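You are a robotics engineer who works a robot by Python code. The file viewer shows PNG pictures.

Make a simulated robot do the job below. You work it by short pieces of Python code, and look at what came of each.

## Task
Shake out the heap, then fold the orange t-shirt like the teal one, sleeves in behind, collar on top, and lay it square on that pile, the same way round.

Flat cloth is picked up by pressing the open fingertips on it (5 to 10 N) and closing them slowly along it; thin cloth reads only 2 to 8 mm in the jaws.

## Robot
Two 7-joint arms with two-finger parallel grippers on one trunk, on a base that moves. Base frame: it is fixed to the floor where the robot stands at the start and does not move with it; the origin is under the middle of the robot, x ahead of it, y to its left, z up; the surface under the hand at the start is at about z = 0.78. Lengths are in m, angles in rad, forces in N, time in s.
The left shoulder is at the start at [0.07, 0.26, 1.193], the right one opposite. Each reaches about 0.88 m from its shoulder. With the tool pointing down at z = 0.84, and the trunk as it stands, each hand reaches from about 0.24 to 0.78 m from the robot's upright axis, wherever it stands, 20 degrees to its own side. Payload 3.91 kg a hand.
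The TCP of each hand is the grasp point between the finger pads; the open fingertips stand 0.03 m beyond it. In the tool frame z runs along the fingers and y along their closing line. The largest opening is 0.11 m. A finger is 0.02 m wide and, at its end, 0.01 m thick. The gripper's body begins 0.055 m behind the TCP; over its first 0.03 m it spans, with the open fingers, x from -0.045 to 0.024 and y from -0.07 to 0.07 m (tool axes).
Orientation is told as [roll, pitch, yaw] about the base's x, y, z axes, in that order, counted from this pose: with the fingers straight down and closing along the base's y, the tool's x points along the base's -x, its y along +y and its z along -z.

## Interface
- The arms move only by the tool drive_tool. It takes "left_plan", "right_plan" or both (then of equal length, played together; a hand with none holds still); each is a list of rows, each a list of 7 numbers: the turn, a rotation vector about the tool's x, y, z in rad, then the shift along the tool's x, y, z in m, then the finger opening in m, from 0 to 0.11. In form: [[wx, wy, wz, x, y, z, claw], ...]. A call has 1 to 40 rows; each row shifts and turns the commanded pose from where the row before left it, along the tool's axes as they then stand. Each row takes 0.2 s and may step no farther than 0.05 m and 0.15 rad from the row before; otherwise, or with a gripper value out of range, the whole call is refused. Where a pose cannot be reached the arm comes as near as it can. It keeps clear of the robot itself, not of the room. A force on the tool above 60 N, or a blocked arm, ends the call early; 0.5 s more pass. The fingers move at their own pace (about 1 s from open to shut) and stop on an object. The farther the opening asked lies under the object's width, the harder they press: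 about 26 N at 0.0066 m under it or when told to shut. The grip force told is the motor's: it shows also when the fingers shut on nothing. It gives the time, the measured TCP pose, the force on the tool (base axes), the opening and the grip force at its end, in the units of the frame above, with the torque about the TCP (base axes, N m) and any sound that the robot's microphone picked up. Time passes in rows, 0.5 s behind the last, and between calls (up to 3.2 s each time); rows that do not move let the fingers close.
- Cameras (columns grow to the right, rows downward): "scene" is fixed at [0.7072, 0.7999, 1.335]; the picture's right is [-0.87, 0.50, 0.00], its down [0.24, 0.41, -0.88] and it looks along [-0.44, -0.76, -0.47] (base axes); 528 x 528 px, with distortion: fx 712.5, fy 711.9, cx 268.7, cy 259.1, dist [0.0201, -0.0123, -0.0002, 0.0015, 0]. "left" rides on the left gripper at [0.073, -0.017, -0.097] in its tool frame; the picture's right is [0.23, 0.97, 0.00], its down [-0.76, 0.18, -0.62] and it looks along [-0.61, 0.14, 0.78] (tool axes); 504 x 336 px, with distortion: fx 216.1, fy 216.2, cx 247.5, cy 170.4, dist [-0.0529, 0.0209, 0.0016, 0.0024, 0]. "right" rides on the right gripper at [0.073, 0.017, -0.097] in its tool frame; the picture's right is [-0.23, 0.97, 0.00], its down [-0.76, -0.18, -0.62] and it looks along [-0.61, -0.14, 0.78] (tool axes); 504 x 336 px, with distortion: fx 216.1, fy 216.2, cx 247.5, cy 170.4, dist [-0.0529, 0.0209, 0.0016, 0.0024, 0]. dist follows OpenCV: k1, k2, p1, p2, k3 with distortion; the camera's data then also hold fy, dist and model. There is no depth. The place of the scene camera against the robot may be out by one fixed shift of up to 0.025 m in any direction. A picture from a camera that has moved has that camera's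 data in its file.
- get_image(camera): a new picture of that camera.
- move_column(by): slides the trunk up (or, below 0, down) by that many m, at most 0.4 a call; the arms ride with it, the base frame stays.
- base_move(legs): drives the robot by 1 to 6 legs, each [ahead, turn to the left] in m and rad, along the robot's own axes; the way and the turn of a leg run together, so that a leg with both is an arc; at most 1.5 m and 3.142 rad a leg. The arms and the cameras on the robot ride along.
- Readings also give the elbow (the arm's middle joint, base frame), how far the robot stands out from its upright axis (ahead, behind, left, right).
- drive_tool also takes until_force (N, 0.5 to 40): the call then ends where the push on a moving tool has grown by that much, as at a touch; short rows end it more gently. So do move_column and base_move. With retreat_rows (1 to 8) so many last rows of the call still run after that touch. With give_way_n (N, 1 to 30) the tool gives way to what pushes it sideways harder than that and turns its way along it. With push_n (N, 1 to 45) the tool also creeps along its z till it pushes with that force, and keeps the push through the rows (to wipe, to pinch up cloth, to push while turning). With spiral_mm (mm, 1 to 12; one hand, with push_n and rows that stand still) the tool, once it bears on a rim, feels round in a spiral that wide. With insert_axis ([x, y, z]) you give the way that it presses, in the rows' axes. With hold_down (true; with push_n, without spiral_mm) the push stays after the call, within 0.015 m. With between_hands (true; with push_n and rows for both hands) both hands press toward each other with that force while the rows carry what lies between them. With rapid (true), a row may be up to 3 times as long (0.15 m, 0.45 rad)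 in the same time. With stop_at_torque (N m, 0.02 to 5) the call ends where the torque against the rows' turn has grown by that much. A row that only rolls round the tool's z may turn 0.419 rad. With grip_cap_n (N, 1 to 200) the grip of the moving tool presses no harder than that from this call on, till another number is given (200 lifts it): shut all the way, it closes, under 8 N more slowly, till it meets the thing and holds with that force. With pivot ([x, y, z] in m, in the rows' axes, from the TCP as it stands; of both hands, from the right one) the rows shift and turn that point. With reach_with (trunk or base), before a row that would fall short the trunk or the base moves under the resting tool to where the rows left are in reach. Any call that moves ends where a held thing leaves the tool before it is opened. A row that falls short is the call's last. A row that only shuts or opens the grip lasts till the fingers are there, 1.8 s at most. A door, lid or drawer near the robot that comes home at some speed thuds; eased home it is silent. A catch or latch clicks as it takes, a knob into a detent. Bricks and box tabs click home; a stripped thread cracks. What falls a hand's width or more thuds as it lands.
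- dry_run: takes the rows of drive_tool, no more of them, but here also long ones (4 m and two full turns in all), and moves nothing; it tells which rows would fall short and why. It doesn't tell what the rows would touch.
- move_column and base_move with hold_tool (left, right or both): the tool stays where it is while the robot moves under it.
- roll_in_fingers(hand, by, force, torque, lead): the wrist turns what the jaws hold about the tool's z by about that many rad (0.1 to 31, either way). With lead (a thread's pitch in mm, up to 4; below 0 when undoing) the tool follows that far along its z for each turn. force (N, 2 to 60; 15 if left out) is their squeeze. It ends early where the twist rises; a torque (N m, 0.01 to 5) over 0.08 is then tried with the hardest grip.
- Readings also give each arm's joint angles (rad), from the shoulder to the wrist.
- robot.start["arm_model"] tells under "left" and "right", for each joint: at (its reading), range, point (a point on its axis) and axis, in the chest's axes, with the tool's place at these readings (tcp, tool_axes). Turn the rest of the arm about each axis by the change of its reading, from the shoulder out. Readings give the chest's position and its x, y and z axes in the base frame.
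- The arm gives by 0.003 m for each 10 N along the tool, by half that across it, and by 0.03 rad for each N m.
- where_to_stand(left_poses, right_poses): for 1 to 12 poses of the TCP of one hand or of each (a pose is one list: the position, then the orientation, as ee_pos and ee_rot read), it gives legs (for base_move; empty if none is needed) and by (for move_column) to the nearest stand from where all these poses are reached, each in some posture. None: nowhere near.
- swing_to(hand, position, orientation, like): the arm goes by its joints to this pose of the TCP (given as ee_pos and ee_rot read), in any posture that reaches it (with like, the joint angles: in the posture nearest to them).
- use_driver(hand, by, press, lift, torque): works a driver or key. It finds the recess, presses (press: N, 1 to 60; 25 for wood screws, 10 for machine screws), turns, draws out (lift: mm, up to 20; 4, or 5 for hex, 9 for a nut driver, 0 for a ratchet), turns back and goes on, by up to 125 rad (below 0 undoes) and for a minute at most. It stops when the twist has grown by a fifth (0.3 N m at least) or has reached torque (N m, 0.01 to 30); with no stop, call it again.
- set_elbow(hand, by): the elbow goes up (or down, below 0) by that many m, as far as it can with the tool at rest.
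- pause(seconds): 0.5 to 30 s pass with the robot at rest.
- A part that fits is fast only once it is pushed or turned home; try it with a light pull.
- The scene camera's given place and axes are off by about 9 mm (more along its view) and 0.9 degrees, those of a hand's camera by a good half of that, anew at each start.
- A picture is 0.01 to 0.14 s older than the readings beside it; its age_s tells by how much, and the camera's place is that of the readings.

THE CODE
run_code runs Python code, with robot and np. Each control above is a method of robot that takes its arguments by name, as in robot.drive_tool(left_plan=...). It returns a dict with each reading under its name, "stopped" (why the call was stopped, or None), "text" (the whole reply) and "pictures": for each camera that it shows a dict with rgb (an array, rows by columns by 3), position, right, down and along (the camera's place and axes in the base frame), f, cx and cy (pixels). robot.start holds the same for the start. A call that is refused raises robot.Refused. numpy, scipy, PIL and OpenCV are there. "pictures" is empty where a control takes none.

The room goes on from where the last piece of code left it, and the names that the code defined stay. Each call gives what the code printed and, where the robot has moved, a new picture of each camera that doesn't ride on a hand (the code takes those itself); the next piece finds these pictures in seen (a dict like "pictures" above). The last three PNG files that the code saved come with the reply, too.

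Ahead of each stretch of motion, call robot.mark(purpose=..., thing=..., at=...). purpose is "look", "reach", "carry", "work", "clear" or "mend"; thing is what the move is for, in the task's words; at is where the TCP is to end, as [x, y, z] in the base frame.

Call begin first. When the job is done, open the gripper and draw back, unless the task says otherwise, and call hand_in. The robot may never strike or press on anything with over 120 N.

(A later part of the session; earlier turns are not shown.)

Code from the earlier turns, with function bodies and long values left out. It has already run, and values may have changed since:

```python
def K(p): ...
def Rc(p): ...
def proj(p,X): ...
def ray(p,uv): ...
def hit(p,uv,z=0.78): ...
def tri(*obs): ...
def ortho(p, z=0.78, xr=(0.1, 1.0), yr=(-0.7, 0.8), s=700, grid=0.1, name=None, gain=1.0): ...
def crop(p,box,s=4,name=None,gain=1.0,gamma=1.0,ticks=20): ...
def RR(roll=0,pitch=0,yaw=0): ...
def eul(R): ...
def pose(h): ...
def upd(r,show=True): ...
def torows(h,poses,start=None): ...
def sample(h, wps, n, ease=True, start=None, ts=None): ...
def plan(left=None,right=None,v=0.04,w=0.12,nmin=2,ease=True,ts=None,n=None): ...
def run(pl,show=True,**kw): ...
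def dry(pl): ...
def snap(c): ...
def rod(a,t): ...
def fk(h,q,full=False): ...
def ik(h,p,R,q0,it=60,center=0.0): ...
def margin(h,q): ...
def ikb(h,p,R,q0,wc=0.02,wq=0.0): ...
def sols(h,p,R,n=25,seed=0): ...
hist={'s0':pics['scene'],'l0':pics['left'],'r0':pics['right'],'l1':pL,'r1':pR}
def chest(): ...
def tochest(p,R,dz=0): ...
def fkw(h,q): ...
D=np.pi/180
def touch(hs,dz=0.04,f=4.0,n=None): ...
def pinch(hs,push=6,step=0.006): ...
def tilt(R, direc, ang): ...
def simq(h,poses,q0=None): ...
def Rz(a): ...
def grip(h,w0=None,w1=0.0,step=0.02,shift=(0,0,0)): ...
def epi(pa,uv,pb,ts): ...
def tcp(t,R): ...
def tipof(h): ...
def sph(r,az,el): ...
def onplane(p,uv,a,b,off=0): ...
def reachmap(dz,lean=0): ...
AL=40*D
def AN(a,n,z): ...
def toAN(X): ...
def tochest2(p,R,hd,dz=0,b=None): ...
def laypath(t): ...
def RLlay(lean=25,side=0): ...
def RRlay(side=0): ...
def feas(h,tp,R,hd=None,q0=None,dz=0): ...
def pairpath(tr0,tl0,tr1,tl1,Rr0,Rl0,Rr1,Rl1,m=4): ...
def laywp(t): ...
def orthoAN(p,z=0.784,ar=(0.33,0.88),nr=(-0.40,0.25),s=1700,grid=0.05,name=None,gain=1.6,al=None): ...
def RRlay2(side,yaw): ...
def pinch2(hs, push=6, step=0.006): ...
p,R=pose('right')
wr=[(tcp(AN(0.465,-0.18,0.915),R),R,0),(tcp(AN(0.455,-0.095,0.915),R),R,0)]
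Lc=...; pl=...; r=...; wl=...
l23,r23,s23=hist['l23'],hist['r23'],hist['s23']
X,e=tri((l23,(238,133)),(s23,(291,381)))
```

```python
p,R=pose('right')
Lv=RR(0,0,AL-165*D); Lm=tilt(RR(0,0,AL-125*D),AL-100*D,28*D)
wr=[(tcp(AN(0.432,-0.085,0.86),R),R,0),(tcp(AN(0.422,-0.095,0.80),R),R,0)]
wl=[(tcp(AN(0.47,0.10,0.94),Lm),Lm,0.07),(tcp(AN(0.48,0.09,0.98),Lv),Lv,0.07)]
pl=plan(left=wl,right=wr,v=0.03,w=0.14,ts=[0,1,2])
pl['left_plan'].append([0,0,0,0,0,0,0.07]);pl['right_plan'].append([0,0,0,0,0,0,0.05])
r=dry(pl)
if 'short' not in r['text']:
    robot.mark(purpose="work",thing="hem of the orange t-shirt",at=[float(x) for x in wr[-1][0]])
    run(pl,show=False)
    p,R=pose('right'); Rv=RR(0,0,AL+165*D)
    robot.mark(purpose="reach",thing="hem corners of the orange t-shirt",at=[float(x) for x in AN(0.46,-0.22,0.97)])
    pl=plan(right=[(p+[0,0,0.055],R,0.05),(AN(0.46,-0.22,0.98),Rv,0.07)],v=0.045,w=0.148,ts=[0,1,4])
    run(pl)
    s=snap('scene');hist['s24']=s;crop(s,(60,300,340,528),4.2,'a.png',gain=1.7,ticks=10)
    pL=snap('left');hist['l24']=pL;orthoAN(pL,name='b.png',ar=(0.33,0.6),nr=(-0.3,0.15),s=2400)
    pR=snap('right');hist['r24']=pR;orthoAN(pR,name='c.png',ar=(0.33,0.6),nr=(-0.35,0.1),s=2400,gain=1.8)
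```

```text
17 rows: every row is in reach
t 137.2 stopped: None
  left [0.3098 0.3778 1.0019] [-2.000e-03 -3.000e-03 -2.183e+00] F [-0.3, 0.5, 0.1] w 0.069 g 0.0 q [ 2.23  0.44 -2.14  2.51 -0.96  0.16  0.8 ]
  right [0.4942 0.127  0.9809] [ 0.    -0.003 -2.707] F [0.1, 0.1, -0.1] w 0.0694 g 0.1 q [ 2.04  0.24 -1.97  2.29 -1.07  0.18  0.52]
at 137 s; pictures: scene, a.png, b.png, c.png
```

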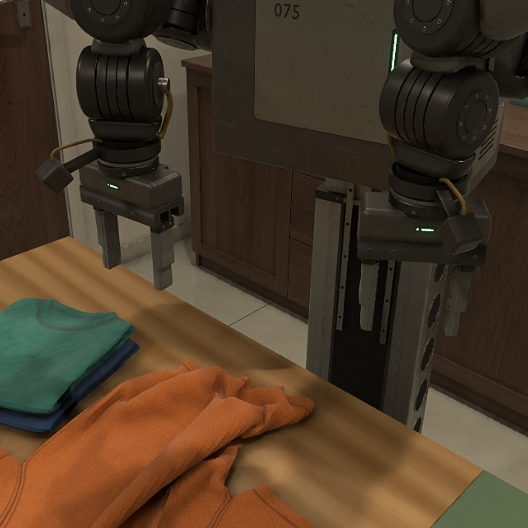

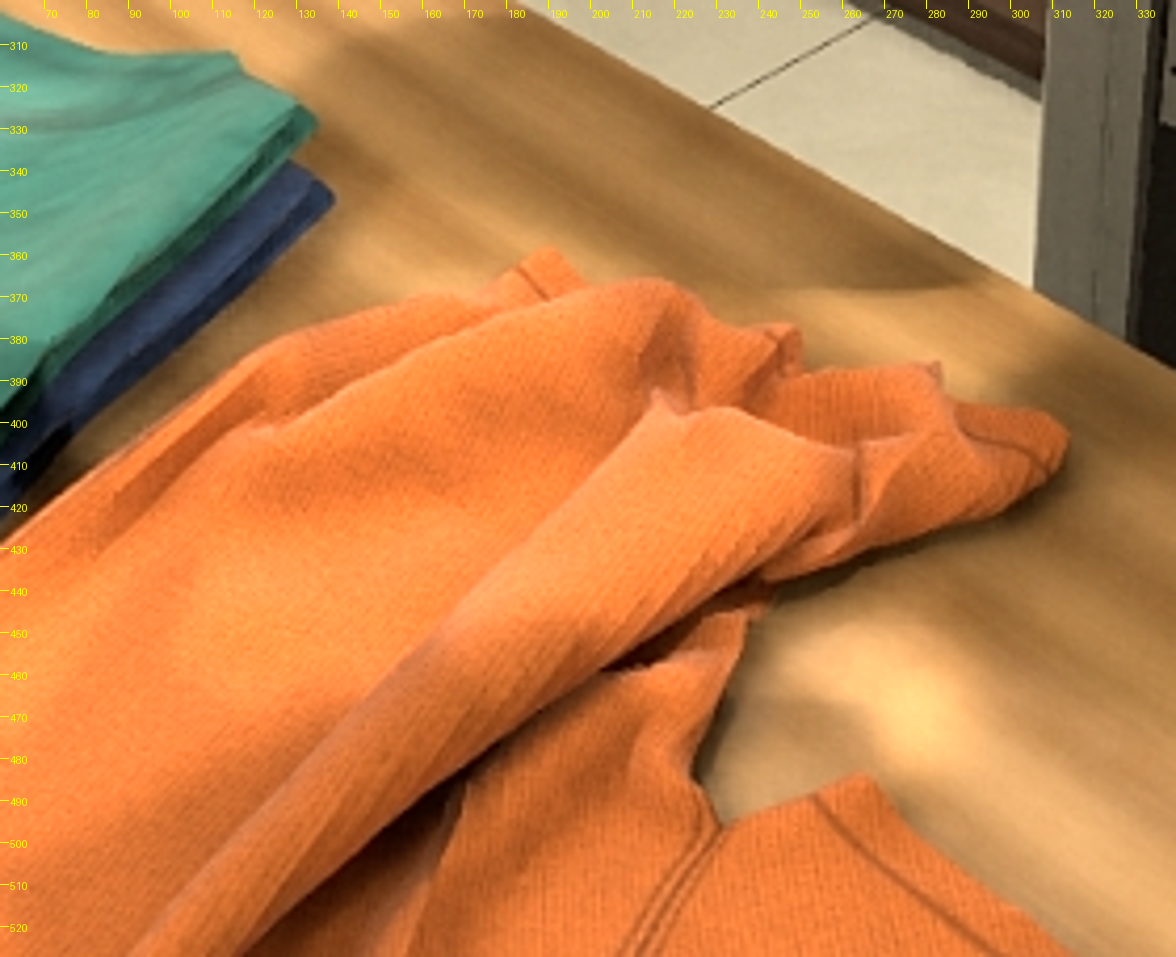

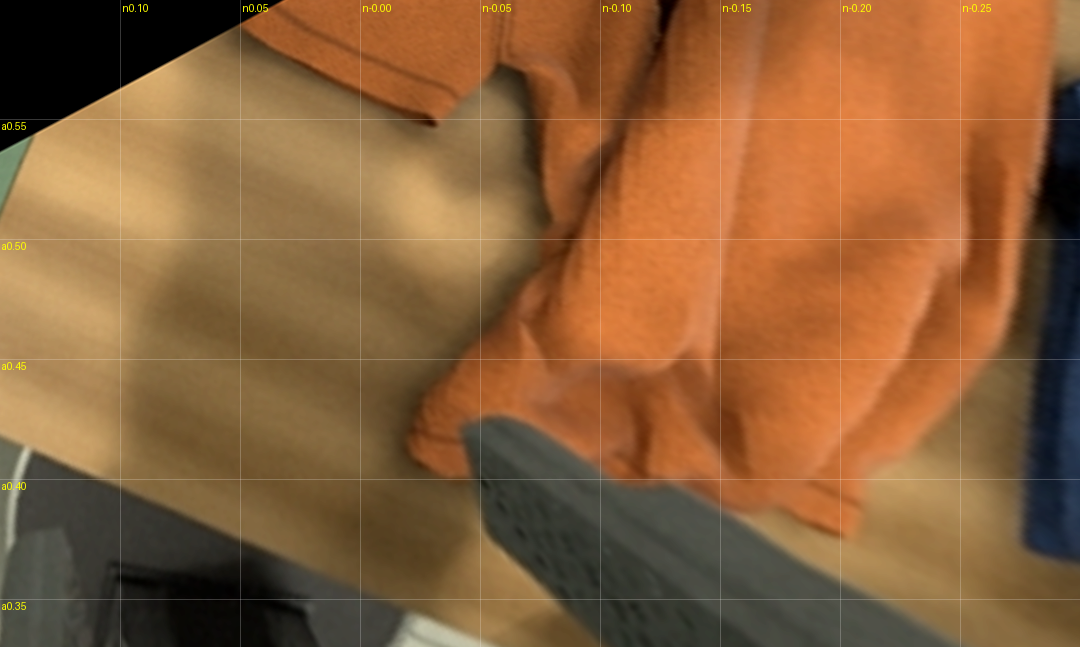

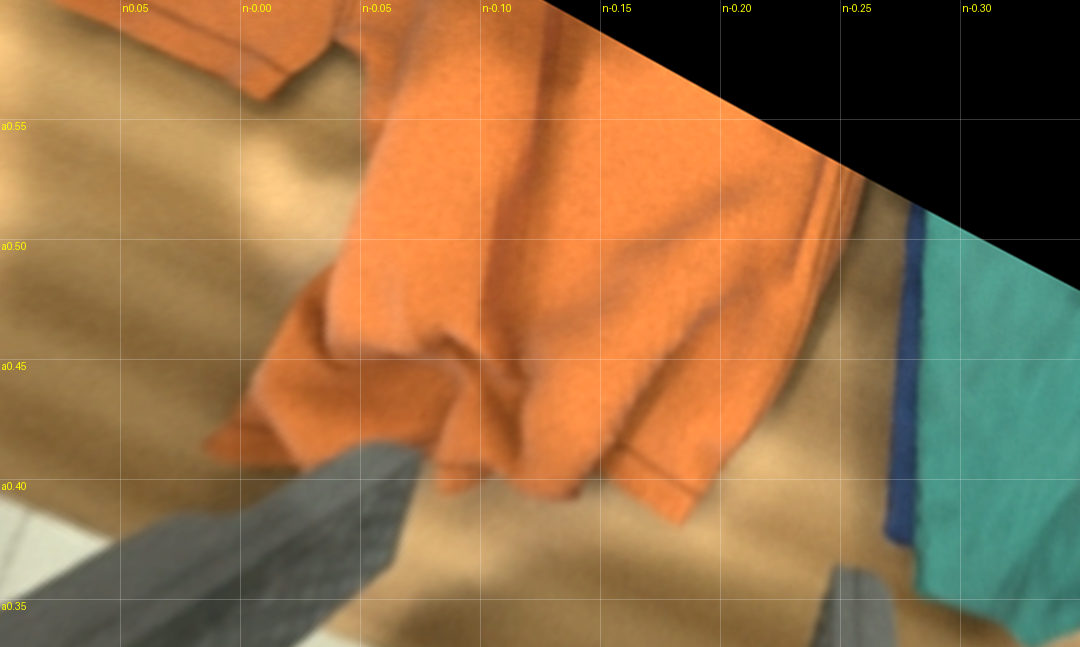

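```python
l24,r24,s24=hist['l24'],hist['r24'],hist['s24']
print(proj(l24,AN(0.415,-0.02,0.784)),proj(r24,AN(0.413,0.015,0.784)),proj(l24,AN(0.377,-0.205,0.784)),proj(r24,AN(0.381,-0.184,0.784)))
crop(l24,(250,80,400,200),7,'a.png',gain=1.9,ticks=10)
crop(r24,(70,70,250,200),6,'b.png',gain=2.0,ticks=10)
crop(s24,(225,365,325,450),10,'c.png',gain=1.9,ticks=10)
```

```text
[287.36284961 139.16377224] [141.99285252 166.88795304] [351.77515767 191.1601772 ] [251.54905996 132.91937734]
at 137 s; pictures: a.png, b.png, c.png
```

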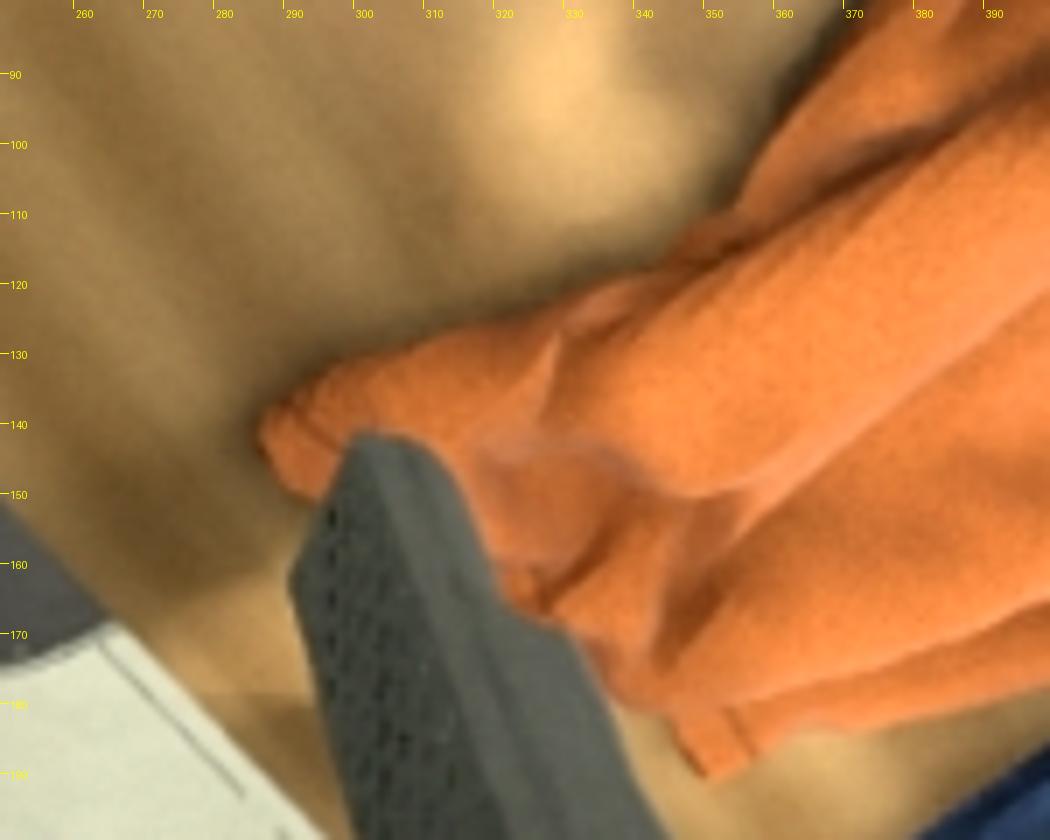

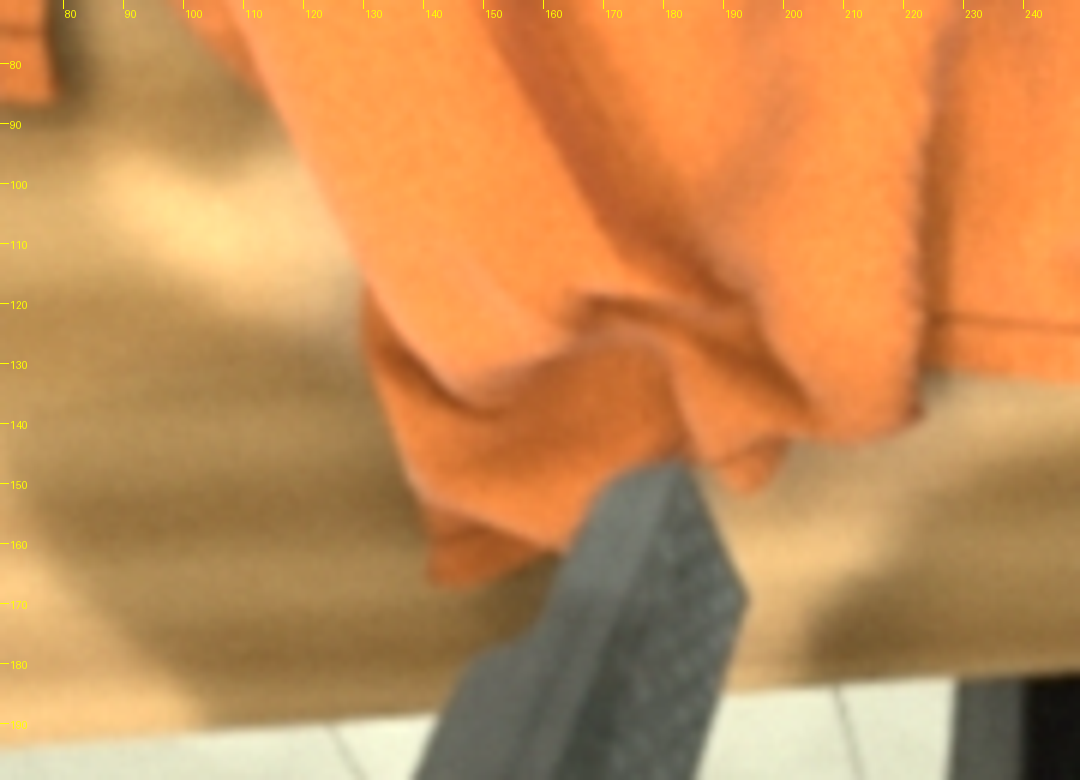

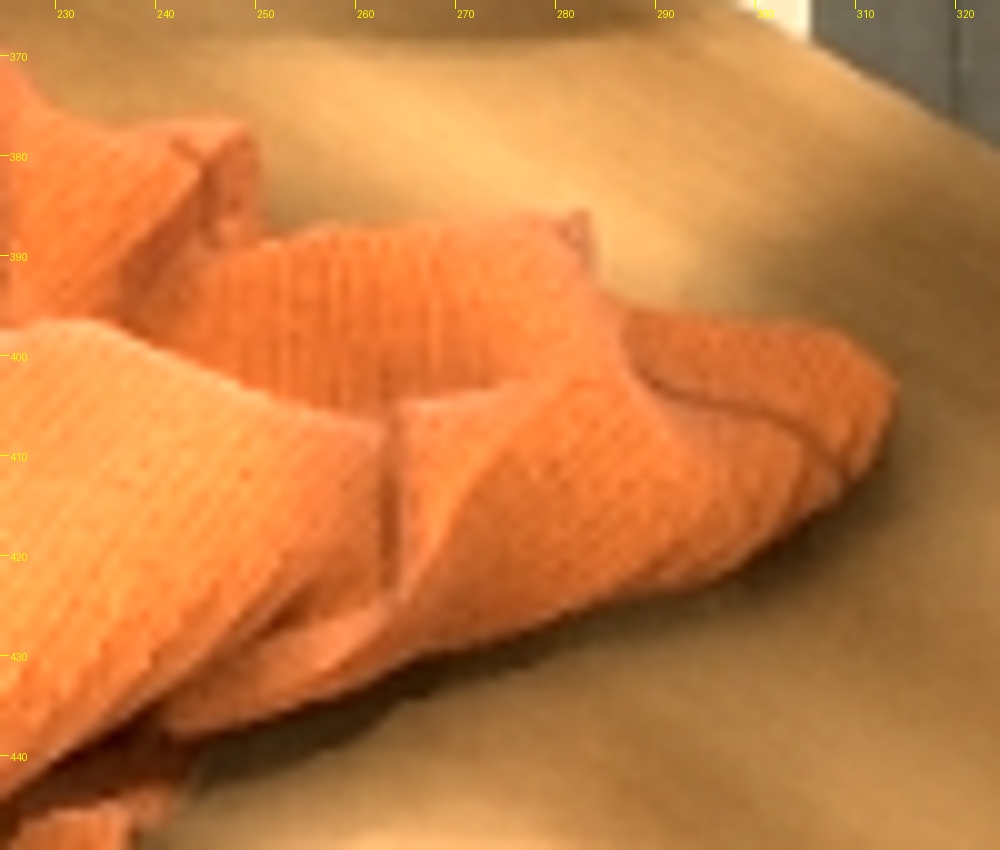

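```python
X,e=tri((l24,(287,142)),(r24,(141.5,166)),(s24,(313,403)));print('H1',toAN(X),e)
X,e=tri((l24,(351,190.5)),(r24,(251.5,133)),(s24,(190,358.5)));print('H2',toAN(X),e)
X,e=tri((l24,(351,190.5)),(r24,(251.5,133)));print('H2',toAN(X),e)
X,e=tri((r24,(163,161)),(s24,(283,386)));print('ridge',toAN(X),e)
for z in (0.79,0.80): print(z,toAN(hit(l24,(314,127),z)),toAN(hit(s24,(283,424),z)),toAN(hit(r24,(251,90),z)))
```

```text
H1 [ 0.4252004  -0.01168342  0.80466294] [0.005568088983510395, 0.005319472203649334, 0.009262143556027903]
H2 [ 0.38711835 -0.18932308  0.79336269] [0.00401409225527811, 0.0032759176110604576, 0.005881571119187016]
H2 [ 0.38656636 -0.18711615  0.79806615] [0.0011886126694905677, 0.00118861266949047]
ridge [ 0.4206921  -0.05198789  0.81044888] [0.005226183292409214, 0.005226183292409116]
0.79 [ 0.45600353 -0.04180115  0.79      ] [ 0.46772358 -0.03911142  0.79      ] [ 0.44135548 -0.21443786  0.79      ]
0.8 [ 0.45894864 -0.03640327  0.8       ] [ 0.47851603 -0.0354914   0.8       ] [ 0.44431542 -0.21585277  0.8       ]
at 137 s; pictures: none, as the robot has not moved
```

```python
Lg=RR(0,0,AL+165*D); G=AN(0.428,-0.02,0)
Rg=RR(0,0,AL+160*D); G2=AN(0.405,-0.215,0)
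pl=plan(left=[(G+[0,0,0.885],Lg,0.052),(G+[0,0,0.835],Lg,0.052)],right=[(G2+[0,0,0.95],Rg,0.05),(G2+[0,0,0.93],Rg,0.045)],v=0.035,w=0.14,ts=[0,3,4.3])
r=dry(pl)
if 'short' not in r['text']:
    robot.mark(purpose="reach",thing="left hem corner of the orange t-shirt",at=[float(x) for x in G+[0,0,0.812]])
    run(pl)
    pL=snap('left');crop(pL,(130,40,400,240),4,'b.png',gain=1.8,ticks=10)
    orthoAN(pL,name='a.png',z=0.8,ar=(0.36,0.52),nr=(-0.12,0.06),s=5000,grid=0.02)
```

```text
10 rows: every row is in reach
t 139.6 stopped: None
  left [0.3415 0.2599 0.8355] [ 2.000e-03  0.000e+00 -2.705e+00] F [0.2, 0.4, 0.4] w 0.051 g 0.2 q [ 1.74 -0.04 -2.22  2.28 -0.95 -0.26  0.5 ]
  right [0.4489 0.0953 0.9297] [-2.000e-03  2.000e-03 -2.791e+00] F [0.1, 0.2, 0.4] w 0.0447 g 0.0 q [ 1.92  0.16 -2.    2.45 -1.07 -0.05  0.81]
at 140 s; pictures: scene, b.png, a.png
```

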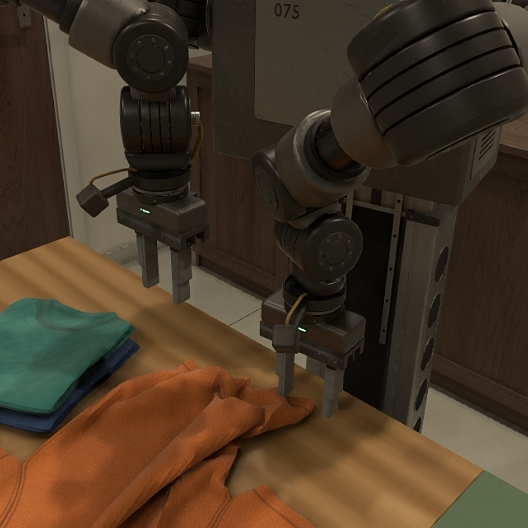

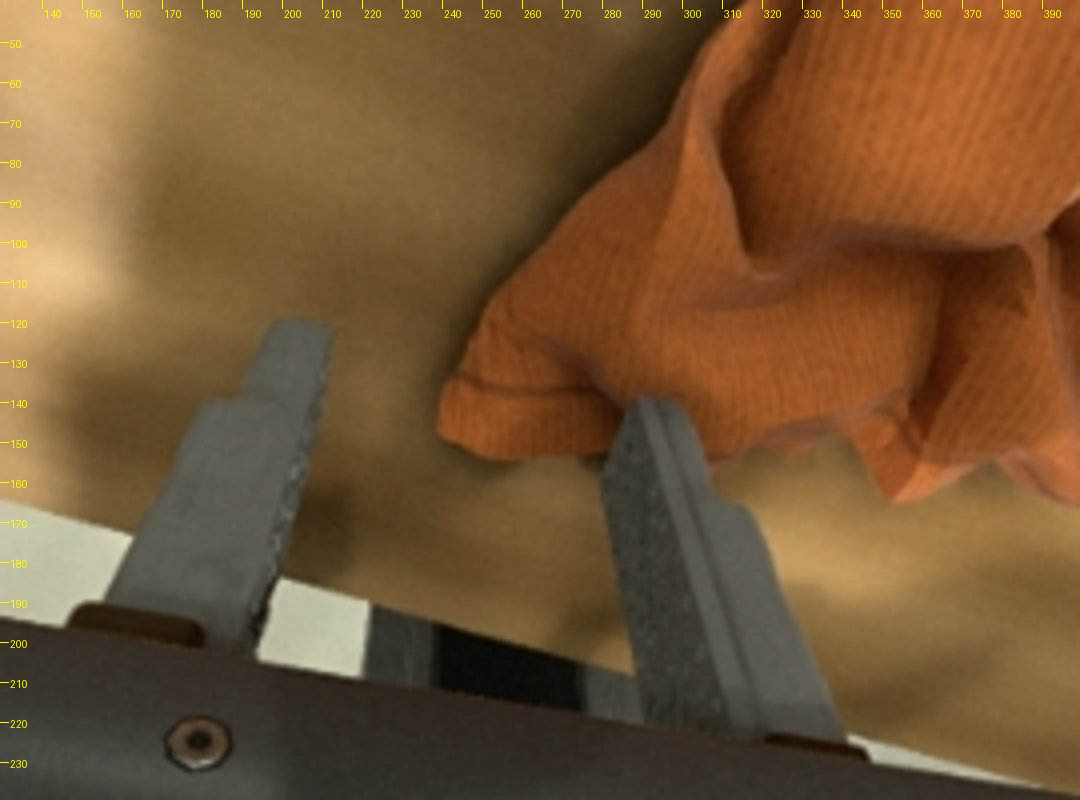

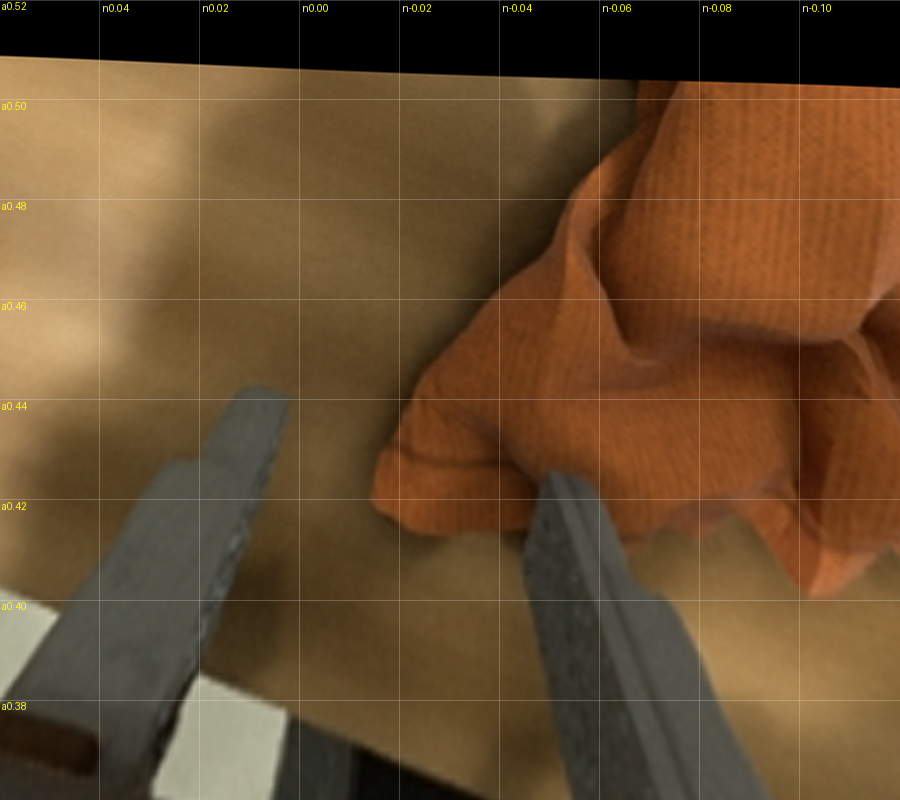

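```python
G=AN(0.432,-0.031,0)
run(plan(left=[(G+[0,0,0.826],Lg,0.047)],v=0.015),show=False); touch(['left'],0.022)
pinch(['left'],6)
Ln=RR(0,0,AL+180*D); G2=AN(0.402,-0.178,0)
robot.mark(purpose="work",thing="hem of the orange t-shirt (draw it out)",at=[float(x) for x in AN(0.435,0.03,0.85)])
pl=plan(left=[(AN(0.432,-0.012,0.845),Lg,0),(AN(0.435,0.035,0.855),Ln,0)],right=[(AN(0.403,-0.195,0.90),Rg,0.045),(G2+[0,0,0.86],Rg,0.045)],v=0.022,ts=[0,1,2])
run(pl)
s=snap('scene');crop(s,(60,300,400,528),3.5,'a.png',gain=1.7,ticks=10)
pR=snap('right');orthoAN(pR,name='c.png',z=0.795,ar=(0.34,0.5),nr=(-0.27,-0.08),s=5000,grid=0.02)
pL=snap('left');crop(pL,(130,0,500,240),3,'b.png',gain=1.8,ticks=10)
```

```text
t 142.1 stopped: stopped in row 5 (left hand): the force on the tool changed by as much as was asked; the commanded pose now lies on the row's line, as far along as the tool got
  left [0.3511 0.2534 0.8146] [ 5.000e-03  2.000e-03 -2.705e+00] F [-0.1, 1.3, 3.1] w 0.0469 g 0.0 q [ 1.69 -0.05 -2.23  2.21 -0.94 -0.28  0.46]
  right [0.4485 0.0952 0.9298] [-2.000e-03  2.000e-03 -2.789e+00] F [0.0, -0.1, 0.2] w 0.0447 g 0.0 q [ 1.92  0.16 -2.    2.45 -1.07 -0.05  0.81]
t 150.0 stopped: None
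  left [0.3511 0.2534 0.8143] [ 5.000e-03  2.000e-03 -2.707e+00] F [0.2, -1.0, 6.2] w 0.0045 g 7.3 q [ 1.68 -0.05 -2.23  2.21 -0.95 -0.28  0.46]
  right [0.4485 0.0949 0.93  ] [-2.000e-03  2.000e-03 -2.789e+00] F [0.0, -0.1, 0.4] w 0.0447 g 0.2 q [ 1.92  0.16 -2.    2.45 -1.07 -0.05  0.81]
t 151.6 stopped: None
  left [0.3106 0.3061 0.8542] [-9.000e-03  2.000e-03 -2.443e+00] F [0.3, 0.7, 0.7] w 0.0042 g 6.9 q [ 1.78  0.11 -2.23  2.42 -0.97 -0.3   0.74]
  right [0.4226 0.1218 0.8597] [-2.000e-03  2.000e-03 -2.789e+00] F [0.2, 0.1, 0.1] w 0.0447 g 0.1 q [ 1.73  0.02 -2.07  2.32 -1.09 -0.21  0.82]
at 152 s; pictures: scene, a.png, c.png, b.png
```

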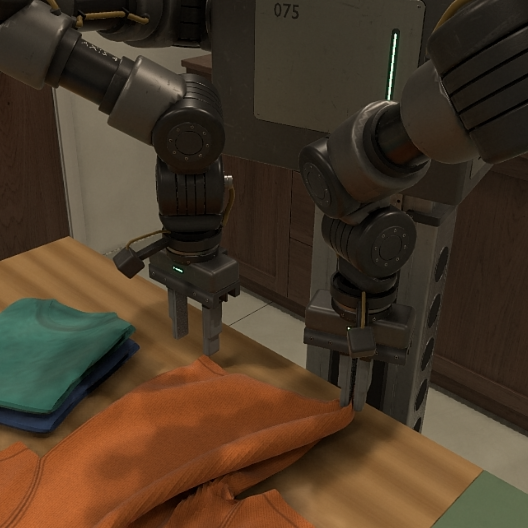

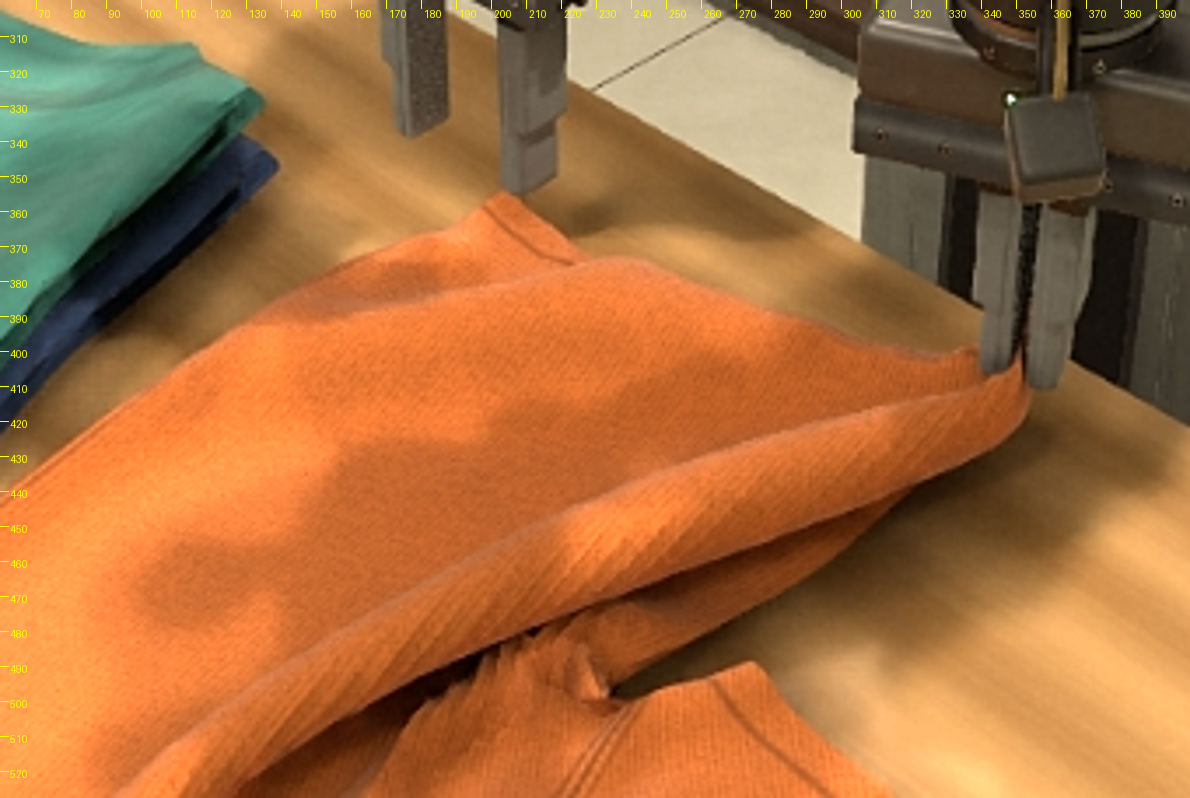

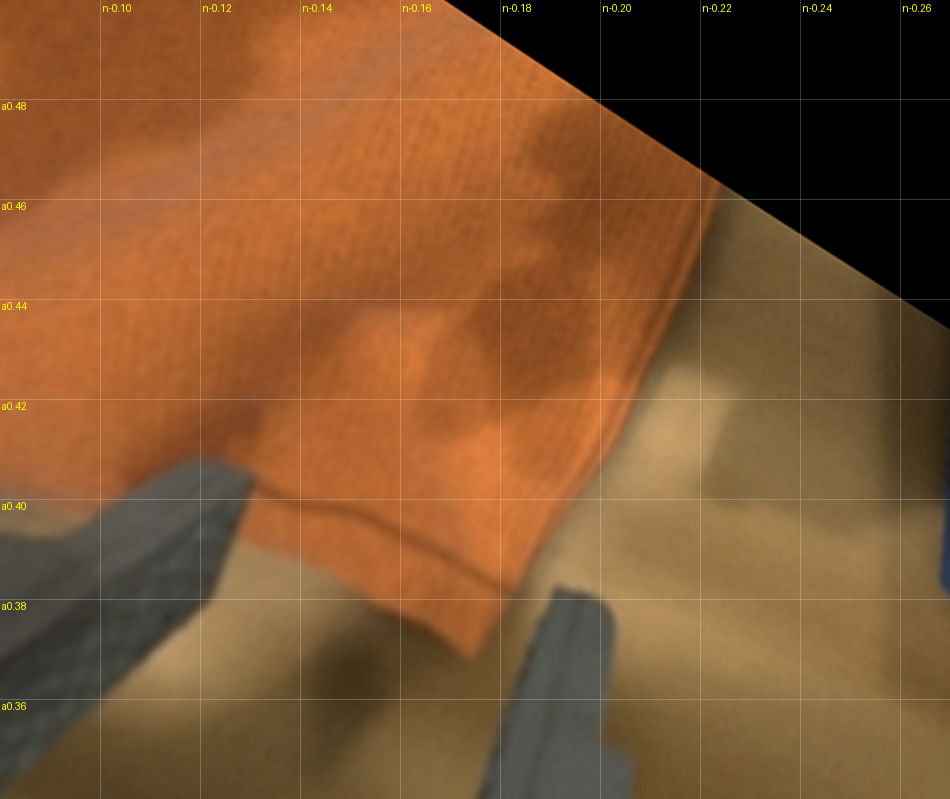

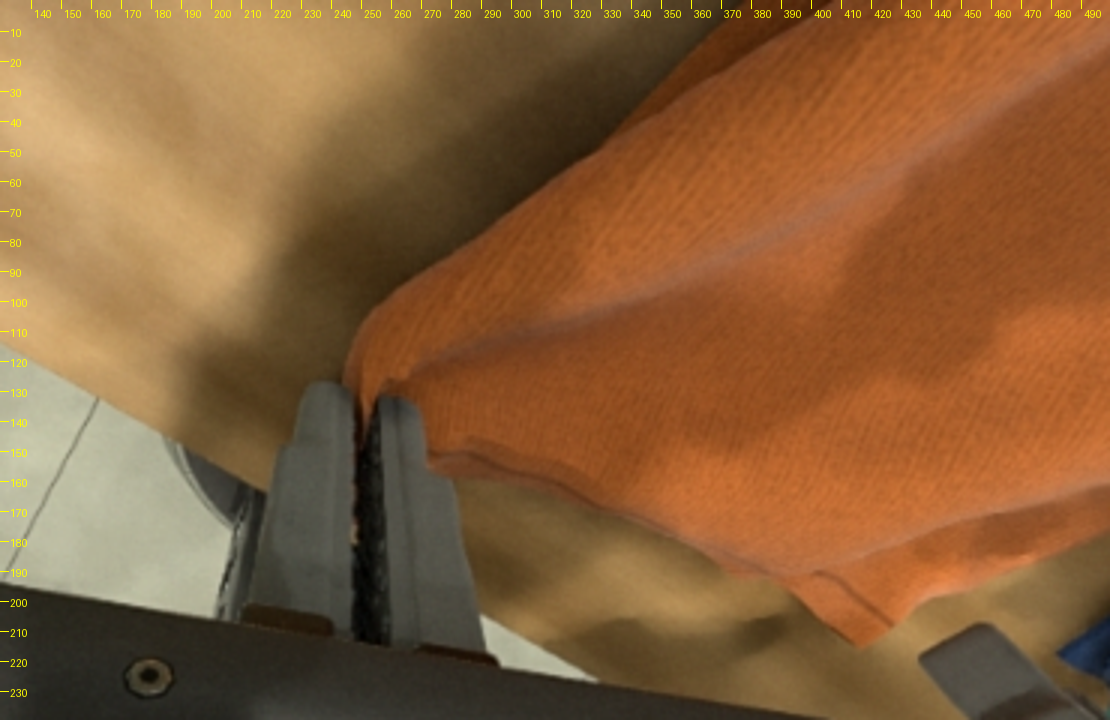

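```python
Rg=RR(0,0,AL+152*D); G2=AN(0.392,-0.170,0)
robot.mark(purpose="reach",thing="right hem corner of the orange t-shirt",at=[float(x) for x in G2+[0,0,0.812]])
run(plan(right=[(G2+[0,0,0.826],Rg,0.042)],v=0.018),show=False); touch(['right'],0.022)
pR=snap('right');crop(pR,(130,40,400,240),3,'b.png',gain=1.8,ticks=10)
pinch(['right'],5)
pR=snap('right');crop(pR,(130,40,400,240),3,'c.png',gain=1.8,ticks=10)
```

```text
t 154.5 stopped: stopped in row 5 (right hand): the force on the tool changed by as much as was asked; the commanded pose now lies on the row's line, as far along as the tool got
  left [0.3104 0.3065 0.8542] [-5.000e-03  2.000e-03 -2.443e+00] F [0.1, 0.6, 0.2] w 0.0042 g 7.0 q [ 1.78  0.11 -2.24  2.41 -0.97 -0.3   0.73]
  right [0.4095 0.1225 0.8124] [ 2.000e-03 -4.000e-03 -2.936e+00] F [0.2, -0.4, 2.3] w 0.0416 g 0.2 q [ 1.6  -0.03 -2.15  2.24 -1.08 -0.31  0.93]
t 161.8 stopped: None
  left [0.3104 0.3064 0.8544] [-5.000e-03  2.000e-03 -2.443e+00] F [0.7, 0.4, 0.2] w 0.0042 g 6.8 q [ 1.78  0.11 -2.24  2.41 -0.97 -0.3   0.73]
  right [0.4092 0.1227 0.8121] [ 0.     0.    -2.934] F [0.3, -0.6, 7.2] w 0.0057 g 2.6 q [ 1.6  -0.03 -2.15  2.24 -1.08 -0.32  0.93]
at 162 s; pictures: scene, b.png, c.png
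```

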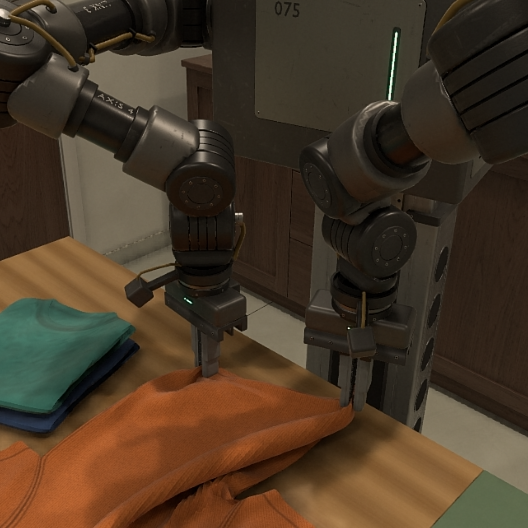

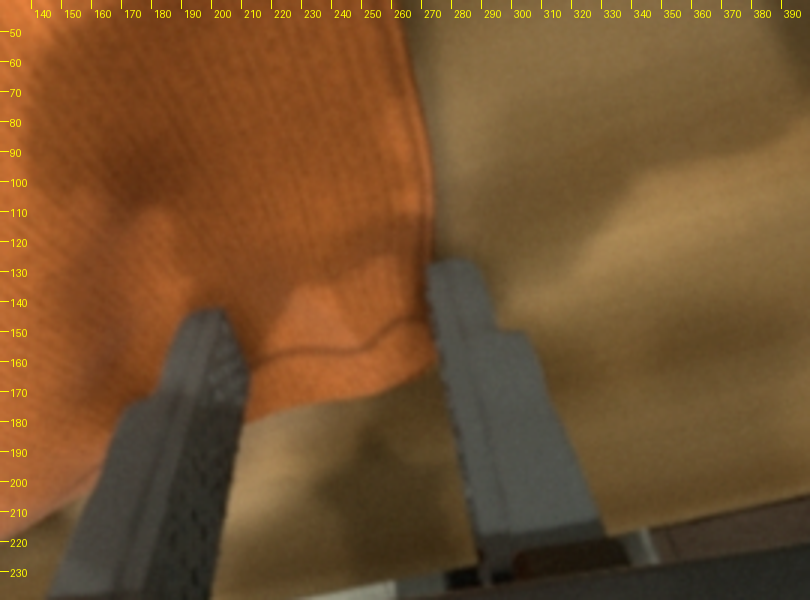

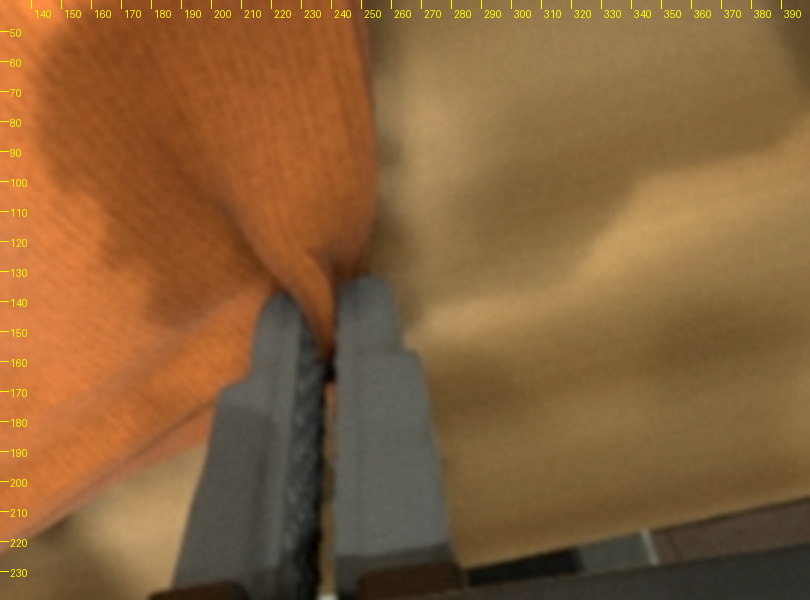

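```python
r=run({'right_plan':[[0,0,0,0,0,0,0.0]]},grip_cap_n=20)
print(r['text'][:200])
```

```text
t 162.3 stopped: None
  left [0.3103 0.3065 0.8543] [-5.000e-03  2.000e-03 -2.443e+00] F [0.7, 0.3, 0.1] w 0.0042 g 6.7 q [ 1.78  0.11 -2.24  2.41 -0.97 -0.3   0.73]
  right [0.4094 0.1226 0.8122] [-2.000e-03 -2.000e-03 -2.934e+00] F [-0.7, 0.1, 6.8] w 0.0039 g 22.4 q [ 1.6  -0.02 -2.15  2.24 -1.08 -0.32  0.93]
time: 162.3
left_ee_pos: [0.3103, 0.3065, 0.8543]
left_ee_rot: [-0.005, 0.002, -2.443]
left_wrist_force: [0.7, 0.3, 0.1]
left_mean force: [0.65, 0.33, 0.11]
left_wrist_torque: [-0.09, 0.06, -0.03]
lef
at 162 s; pictures: scene
```

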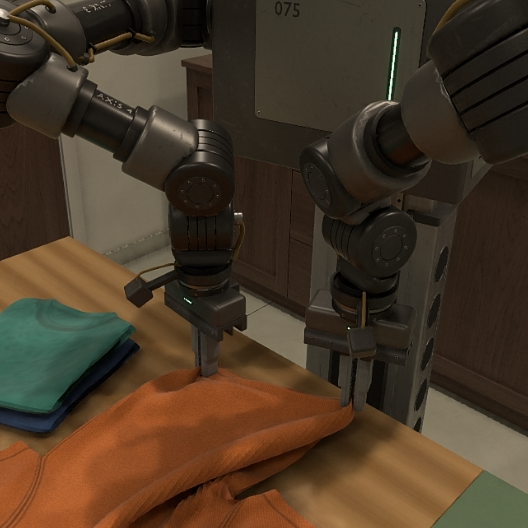

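```python
Rn=RR(0,0,AL+180*D)
wl=[(tcp(AN(0.445,0.04,0.89),Rn),Rn,0),(tcp(AN(0.50,0.055,0.99),Rn),Rn,0)]
wr=[(tcp(AN(0.42,-0.166,0.87),RR(0,0,AL+165*D)),RR(0,0,AL+165*D),0),(tcp(AN(0.50,-0.155,0.99),Rn),Rn,0)]
pl=plan(left=wl,right=wr,v=0.035,ts=[0,1,2.3])
r=dry(pl)
if 'short' not in r['text']:
    robot.mark(purpose="work",thing="orange t-shirt (lift the hem and smooth it out)",at=[float(x) for x in wl[-1][0]])
    run(pl,grip_cap_n=20)
    s=snap('scene');hist['s26']=s;crop(s,(0,200,400,528),3,'a.png',gain=1.7)
    pR=snap('right');crop(pR,(0,0,504,240),2.2,'c.png',gain=1.8)
    pL=snap('left');crop(pL,(0,0,504,240),2.2,'b.png',gain=1.8)
```

```text
9 rows: every row is in reach
t 164.7 stopped: None
  left [0.3481 0.3635 1.0122] [-0.003  0.    -2.447] F [0.1, 0.3, 0.1] w 0.0035 g 26.2 q [ 2.21  0.37 -2.09  2.39 -0.98  0.23  0.52]
  right [0.4825 0.2032 1.0101] [ 0.003 -0.003 -2.445] F [-0.1, 0.1, -0.3] w 0.0039 g 22.1 q [ 2.05  0.09 -1.88  2.05 -1.12  0.31  0.22]
at 165 s; pictures: scene, a.png, c.png, b.png
```

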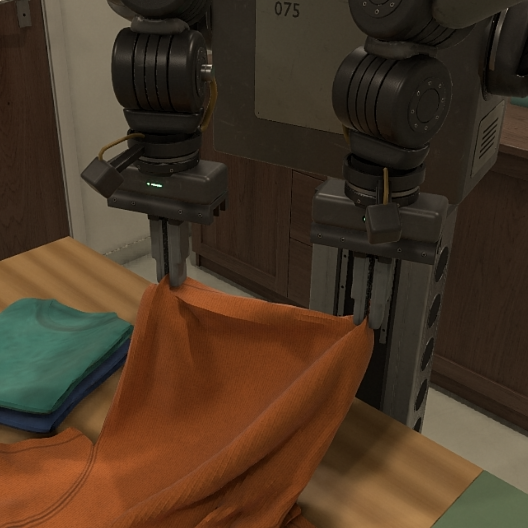

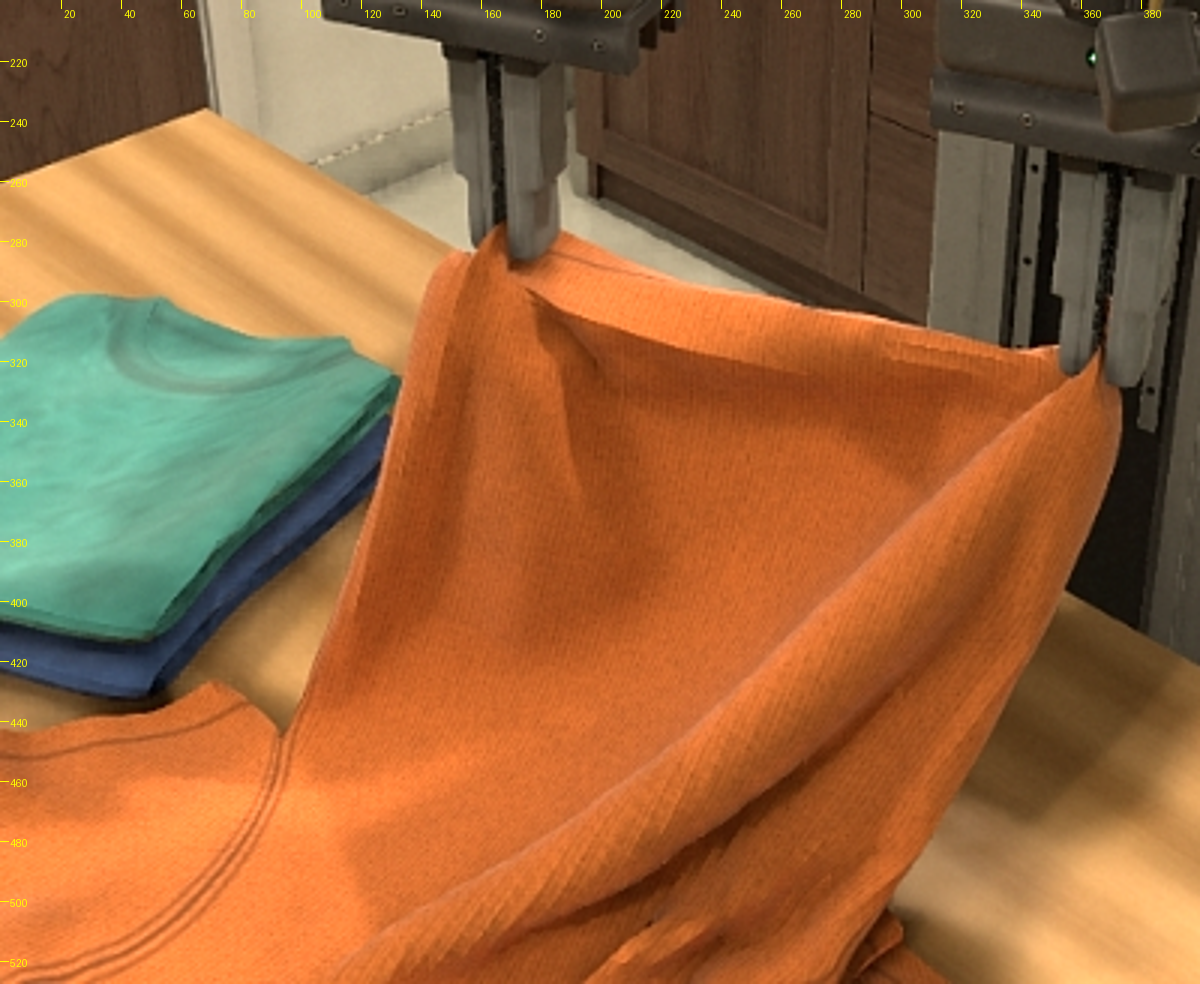

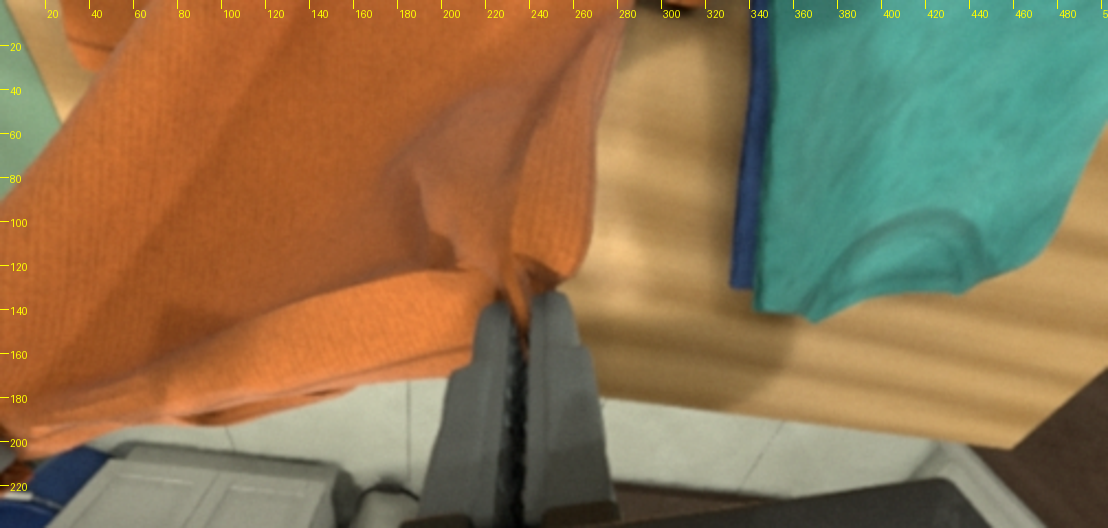

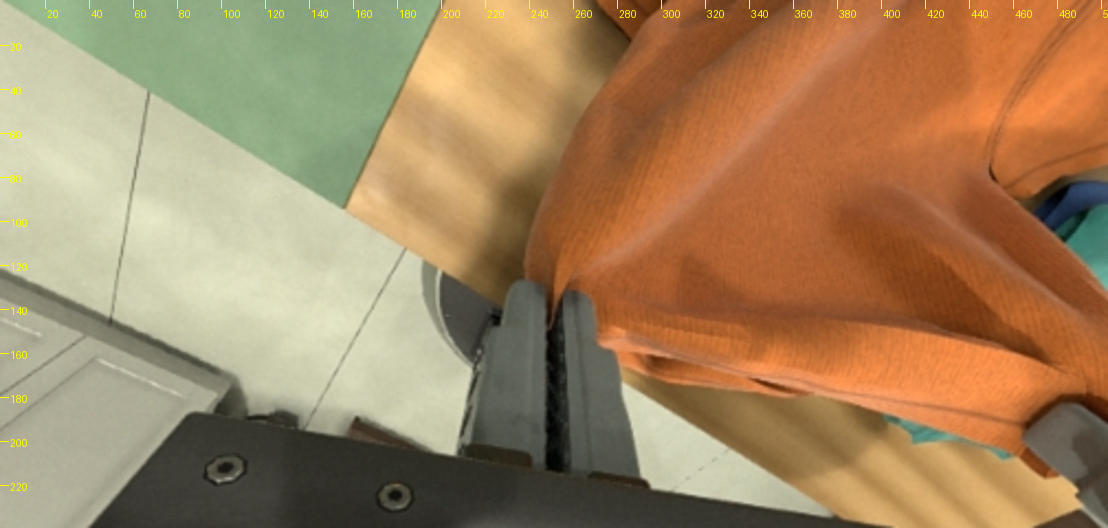

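```python
print('armpit S2',toAN(hit(s,(92,445),0.785)))
wl=[(tcp(AN(0.435,0.03,0.92),Rn),Rn,0),(tcp(AN(0.412,0.012,0.845),Rn),Rn,0)]
wr=[(tcp(AN(0.432,-0.18,0.905),Rn),Rn,0),(tcp(AN(0.405,-0.195,0.797),Rn),Rn,0)]
pl=plan(left=wl,right=wr,v=0.035,ts=[0,1,2])
pl['left_plan'].append([0,0,0,0,0,0,0]);pl['right_plan'].append([0,0,0,0,0,0,0.04])
r=dry(pl)
if 'short' not in r['text']:
    robot.mark(purpose="work",thing="hem of the orange t-shirt",at=[float(x) for x in wr[-1][0]])
    run(pl,show=False)
    p,R=pose('right'); Rv=RR(0,0,AL+150*D)
    Lt=tilt(Rn,AL+90*D,47*D); Lt1=tilt(Rn,AL+90*D,8*D)
    pl=plan(right=[(p+[0,0,0.06],R,0.045),(AN(0.60,-0.33,0.96),Rv,0.07),(AN(0.64,-0.34,1.0),Rv,0.07)],
            left=[(tcp(AN(0.412,0.014,0.845),Rn),Rn,0),(tcp(AN(0.413,0.03,0.848),Lt1),Lt1,0),(tcp(AN(0.415,0.035,0.835),Lt),Lt,0)],v=0.045,w=0.14,ts=[0,1,4,7])
    r=dry(pl)
    if 'short' not in r['text']:
        robot.mark(purpose="mend",thing="curled hem corner of the orange t-shirt",at=[float(x) for x in tcp(AN(0.415,0.035,0.835),Lt)])
        run(pl)
        s=snap('scene');crop(s,(60,260,440,528),3,'a.png',gain=1.7)
        pL=snap('left');crop(pL,(80,0,480,240),2.8,'b.png',gain=1.8)
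        pR=snap('right');orthoAN(pR,name='c.png',gain=1.8)
```

```text
armpit S2 [ 0.56603942 -0.22659225  0.785     ]
9 rows: every row is in reach
23 rows: every row is in reach
t 172.8 stopped: None
  left [0.3058 0.2817 0.8504] [-0.826 -0.003 -2.445] F [-0.8, 0.9, 0.1] w 0.0034 g 26.4 q [ 1.62 -0.41 -2.25  1.89 -1.46  0.44  0.74]
  right [0.7082 0.1502 1.0003] [ 2.000e-03  2.000e-03 -2.969e+00] F [0.0, 0.1, -0.1] w 0.0708 g 0.0 q [ 2.    0.34 -2.13  1.56 -1.17  0.41 -0.03]
at 173 s; pictures: scene, a.png, b.png, c.png
```

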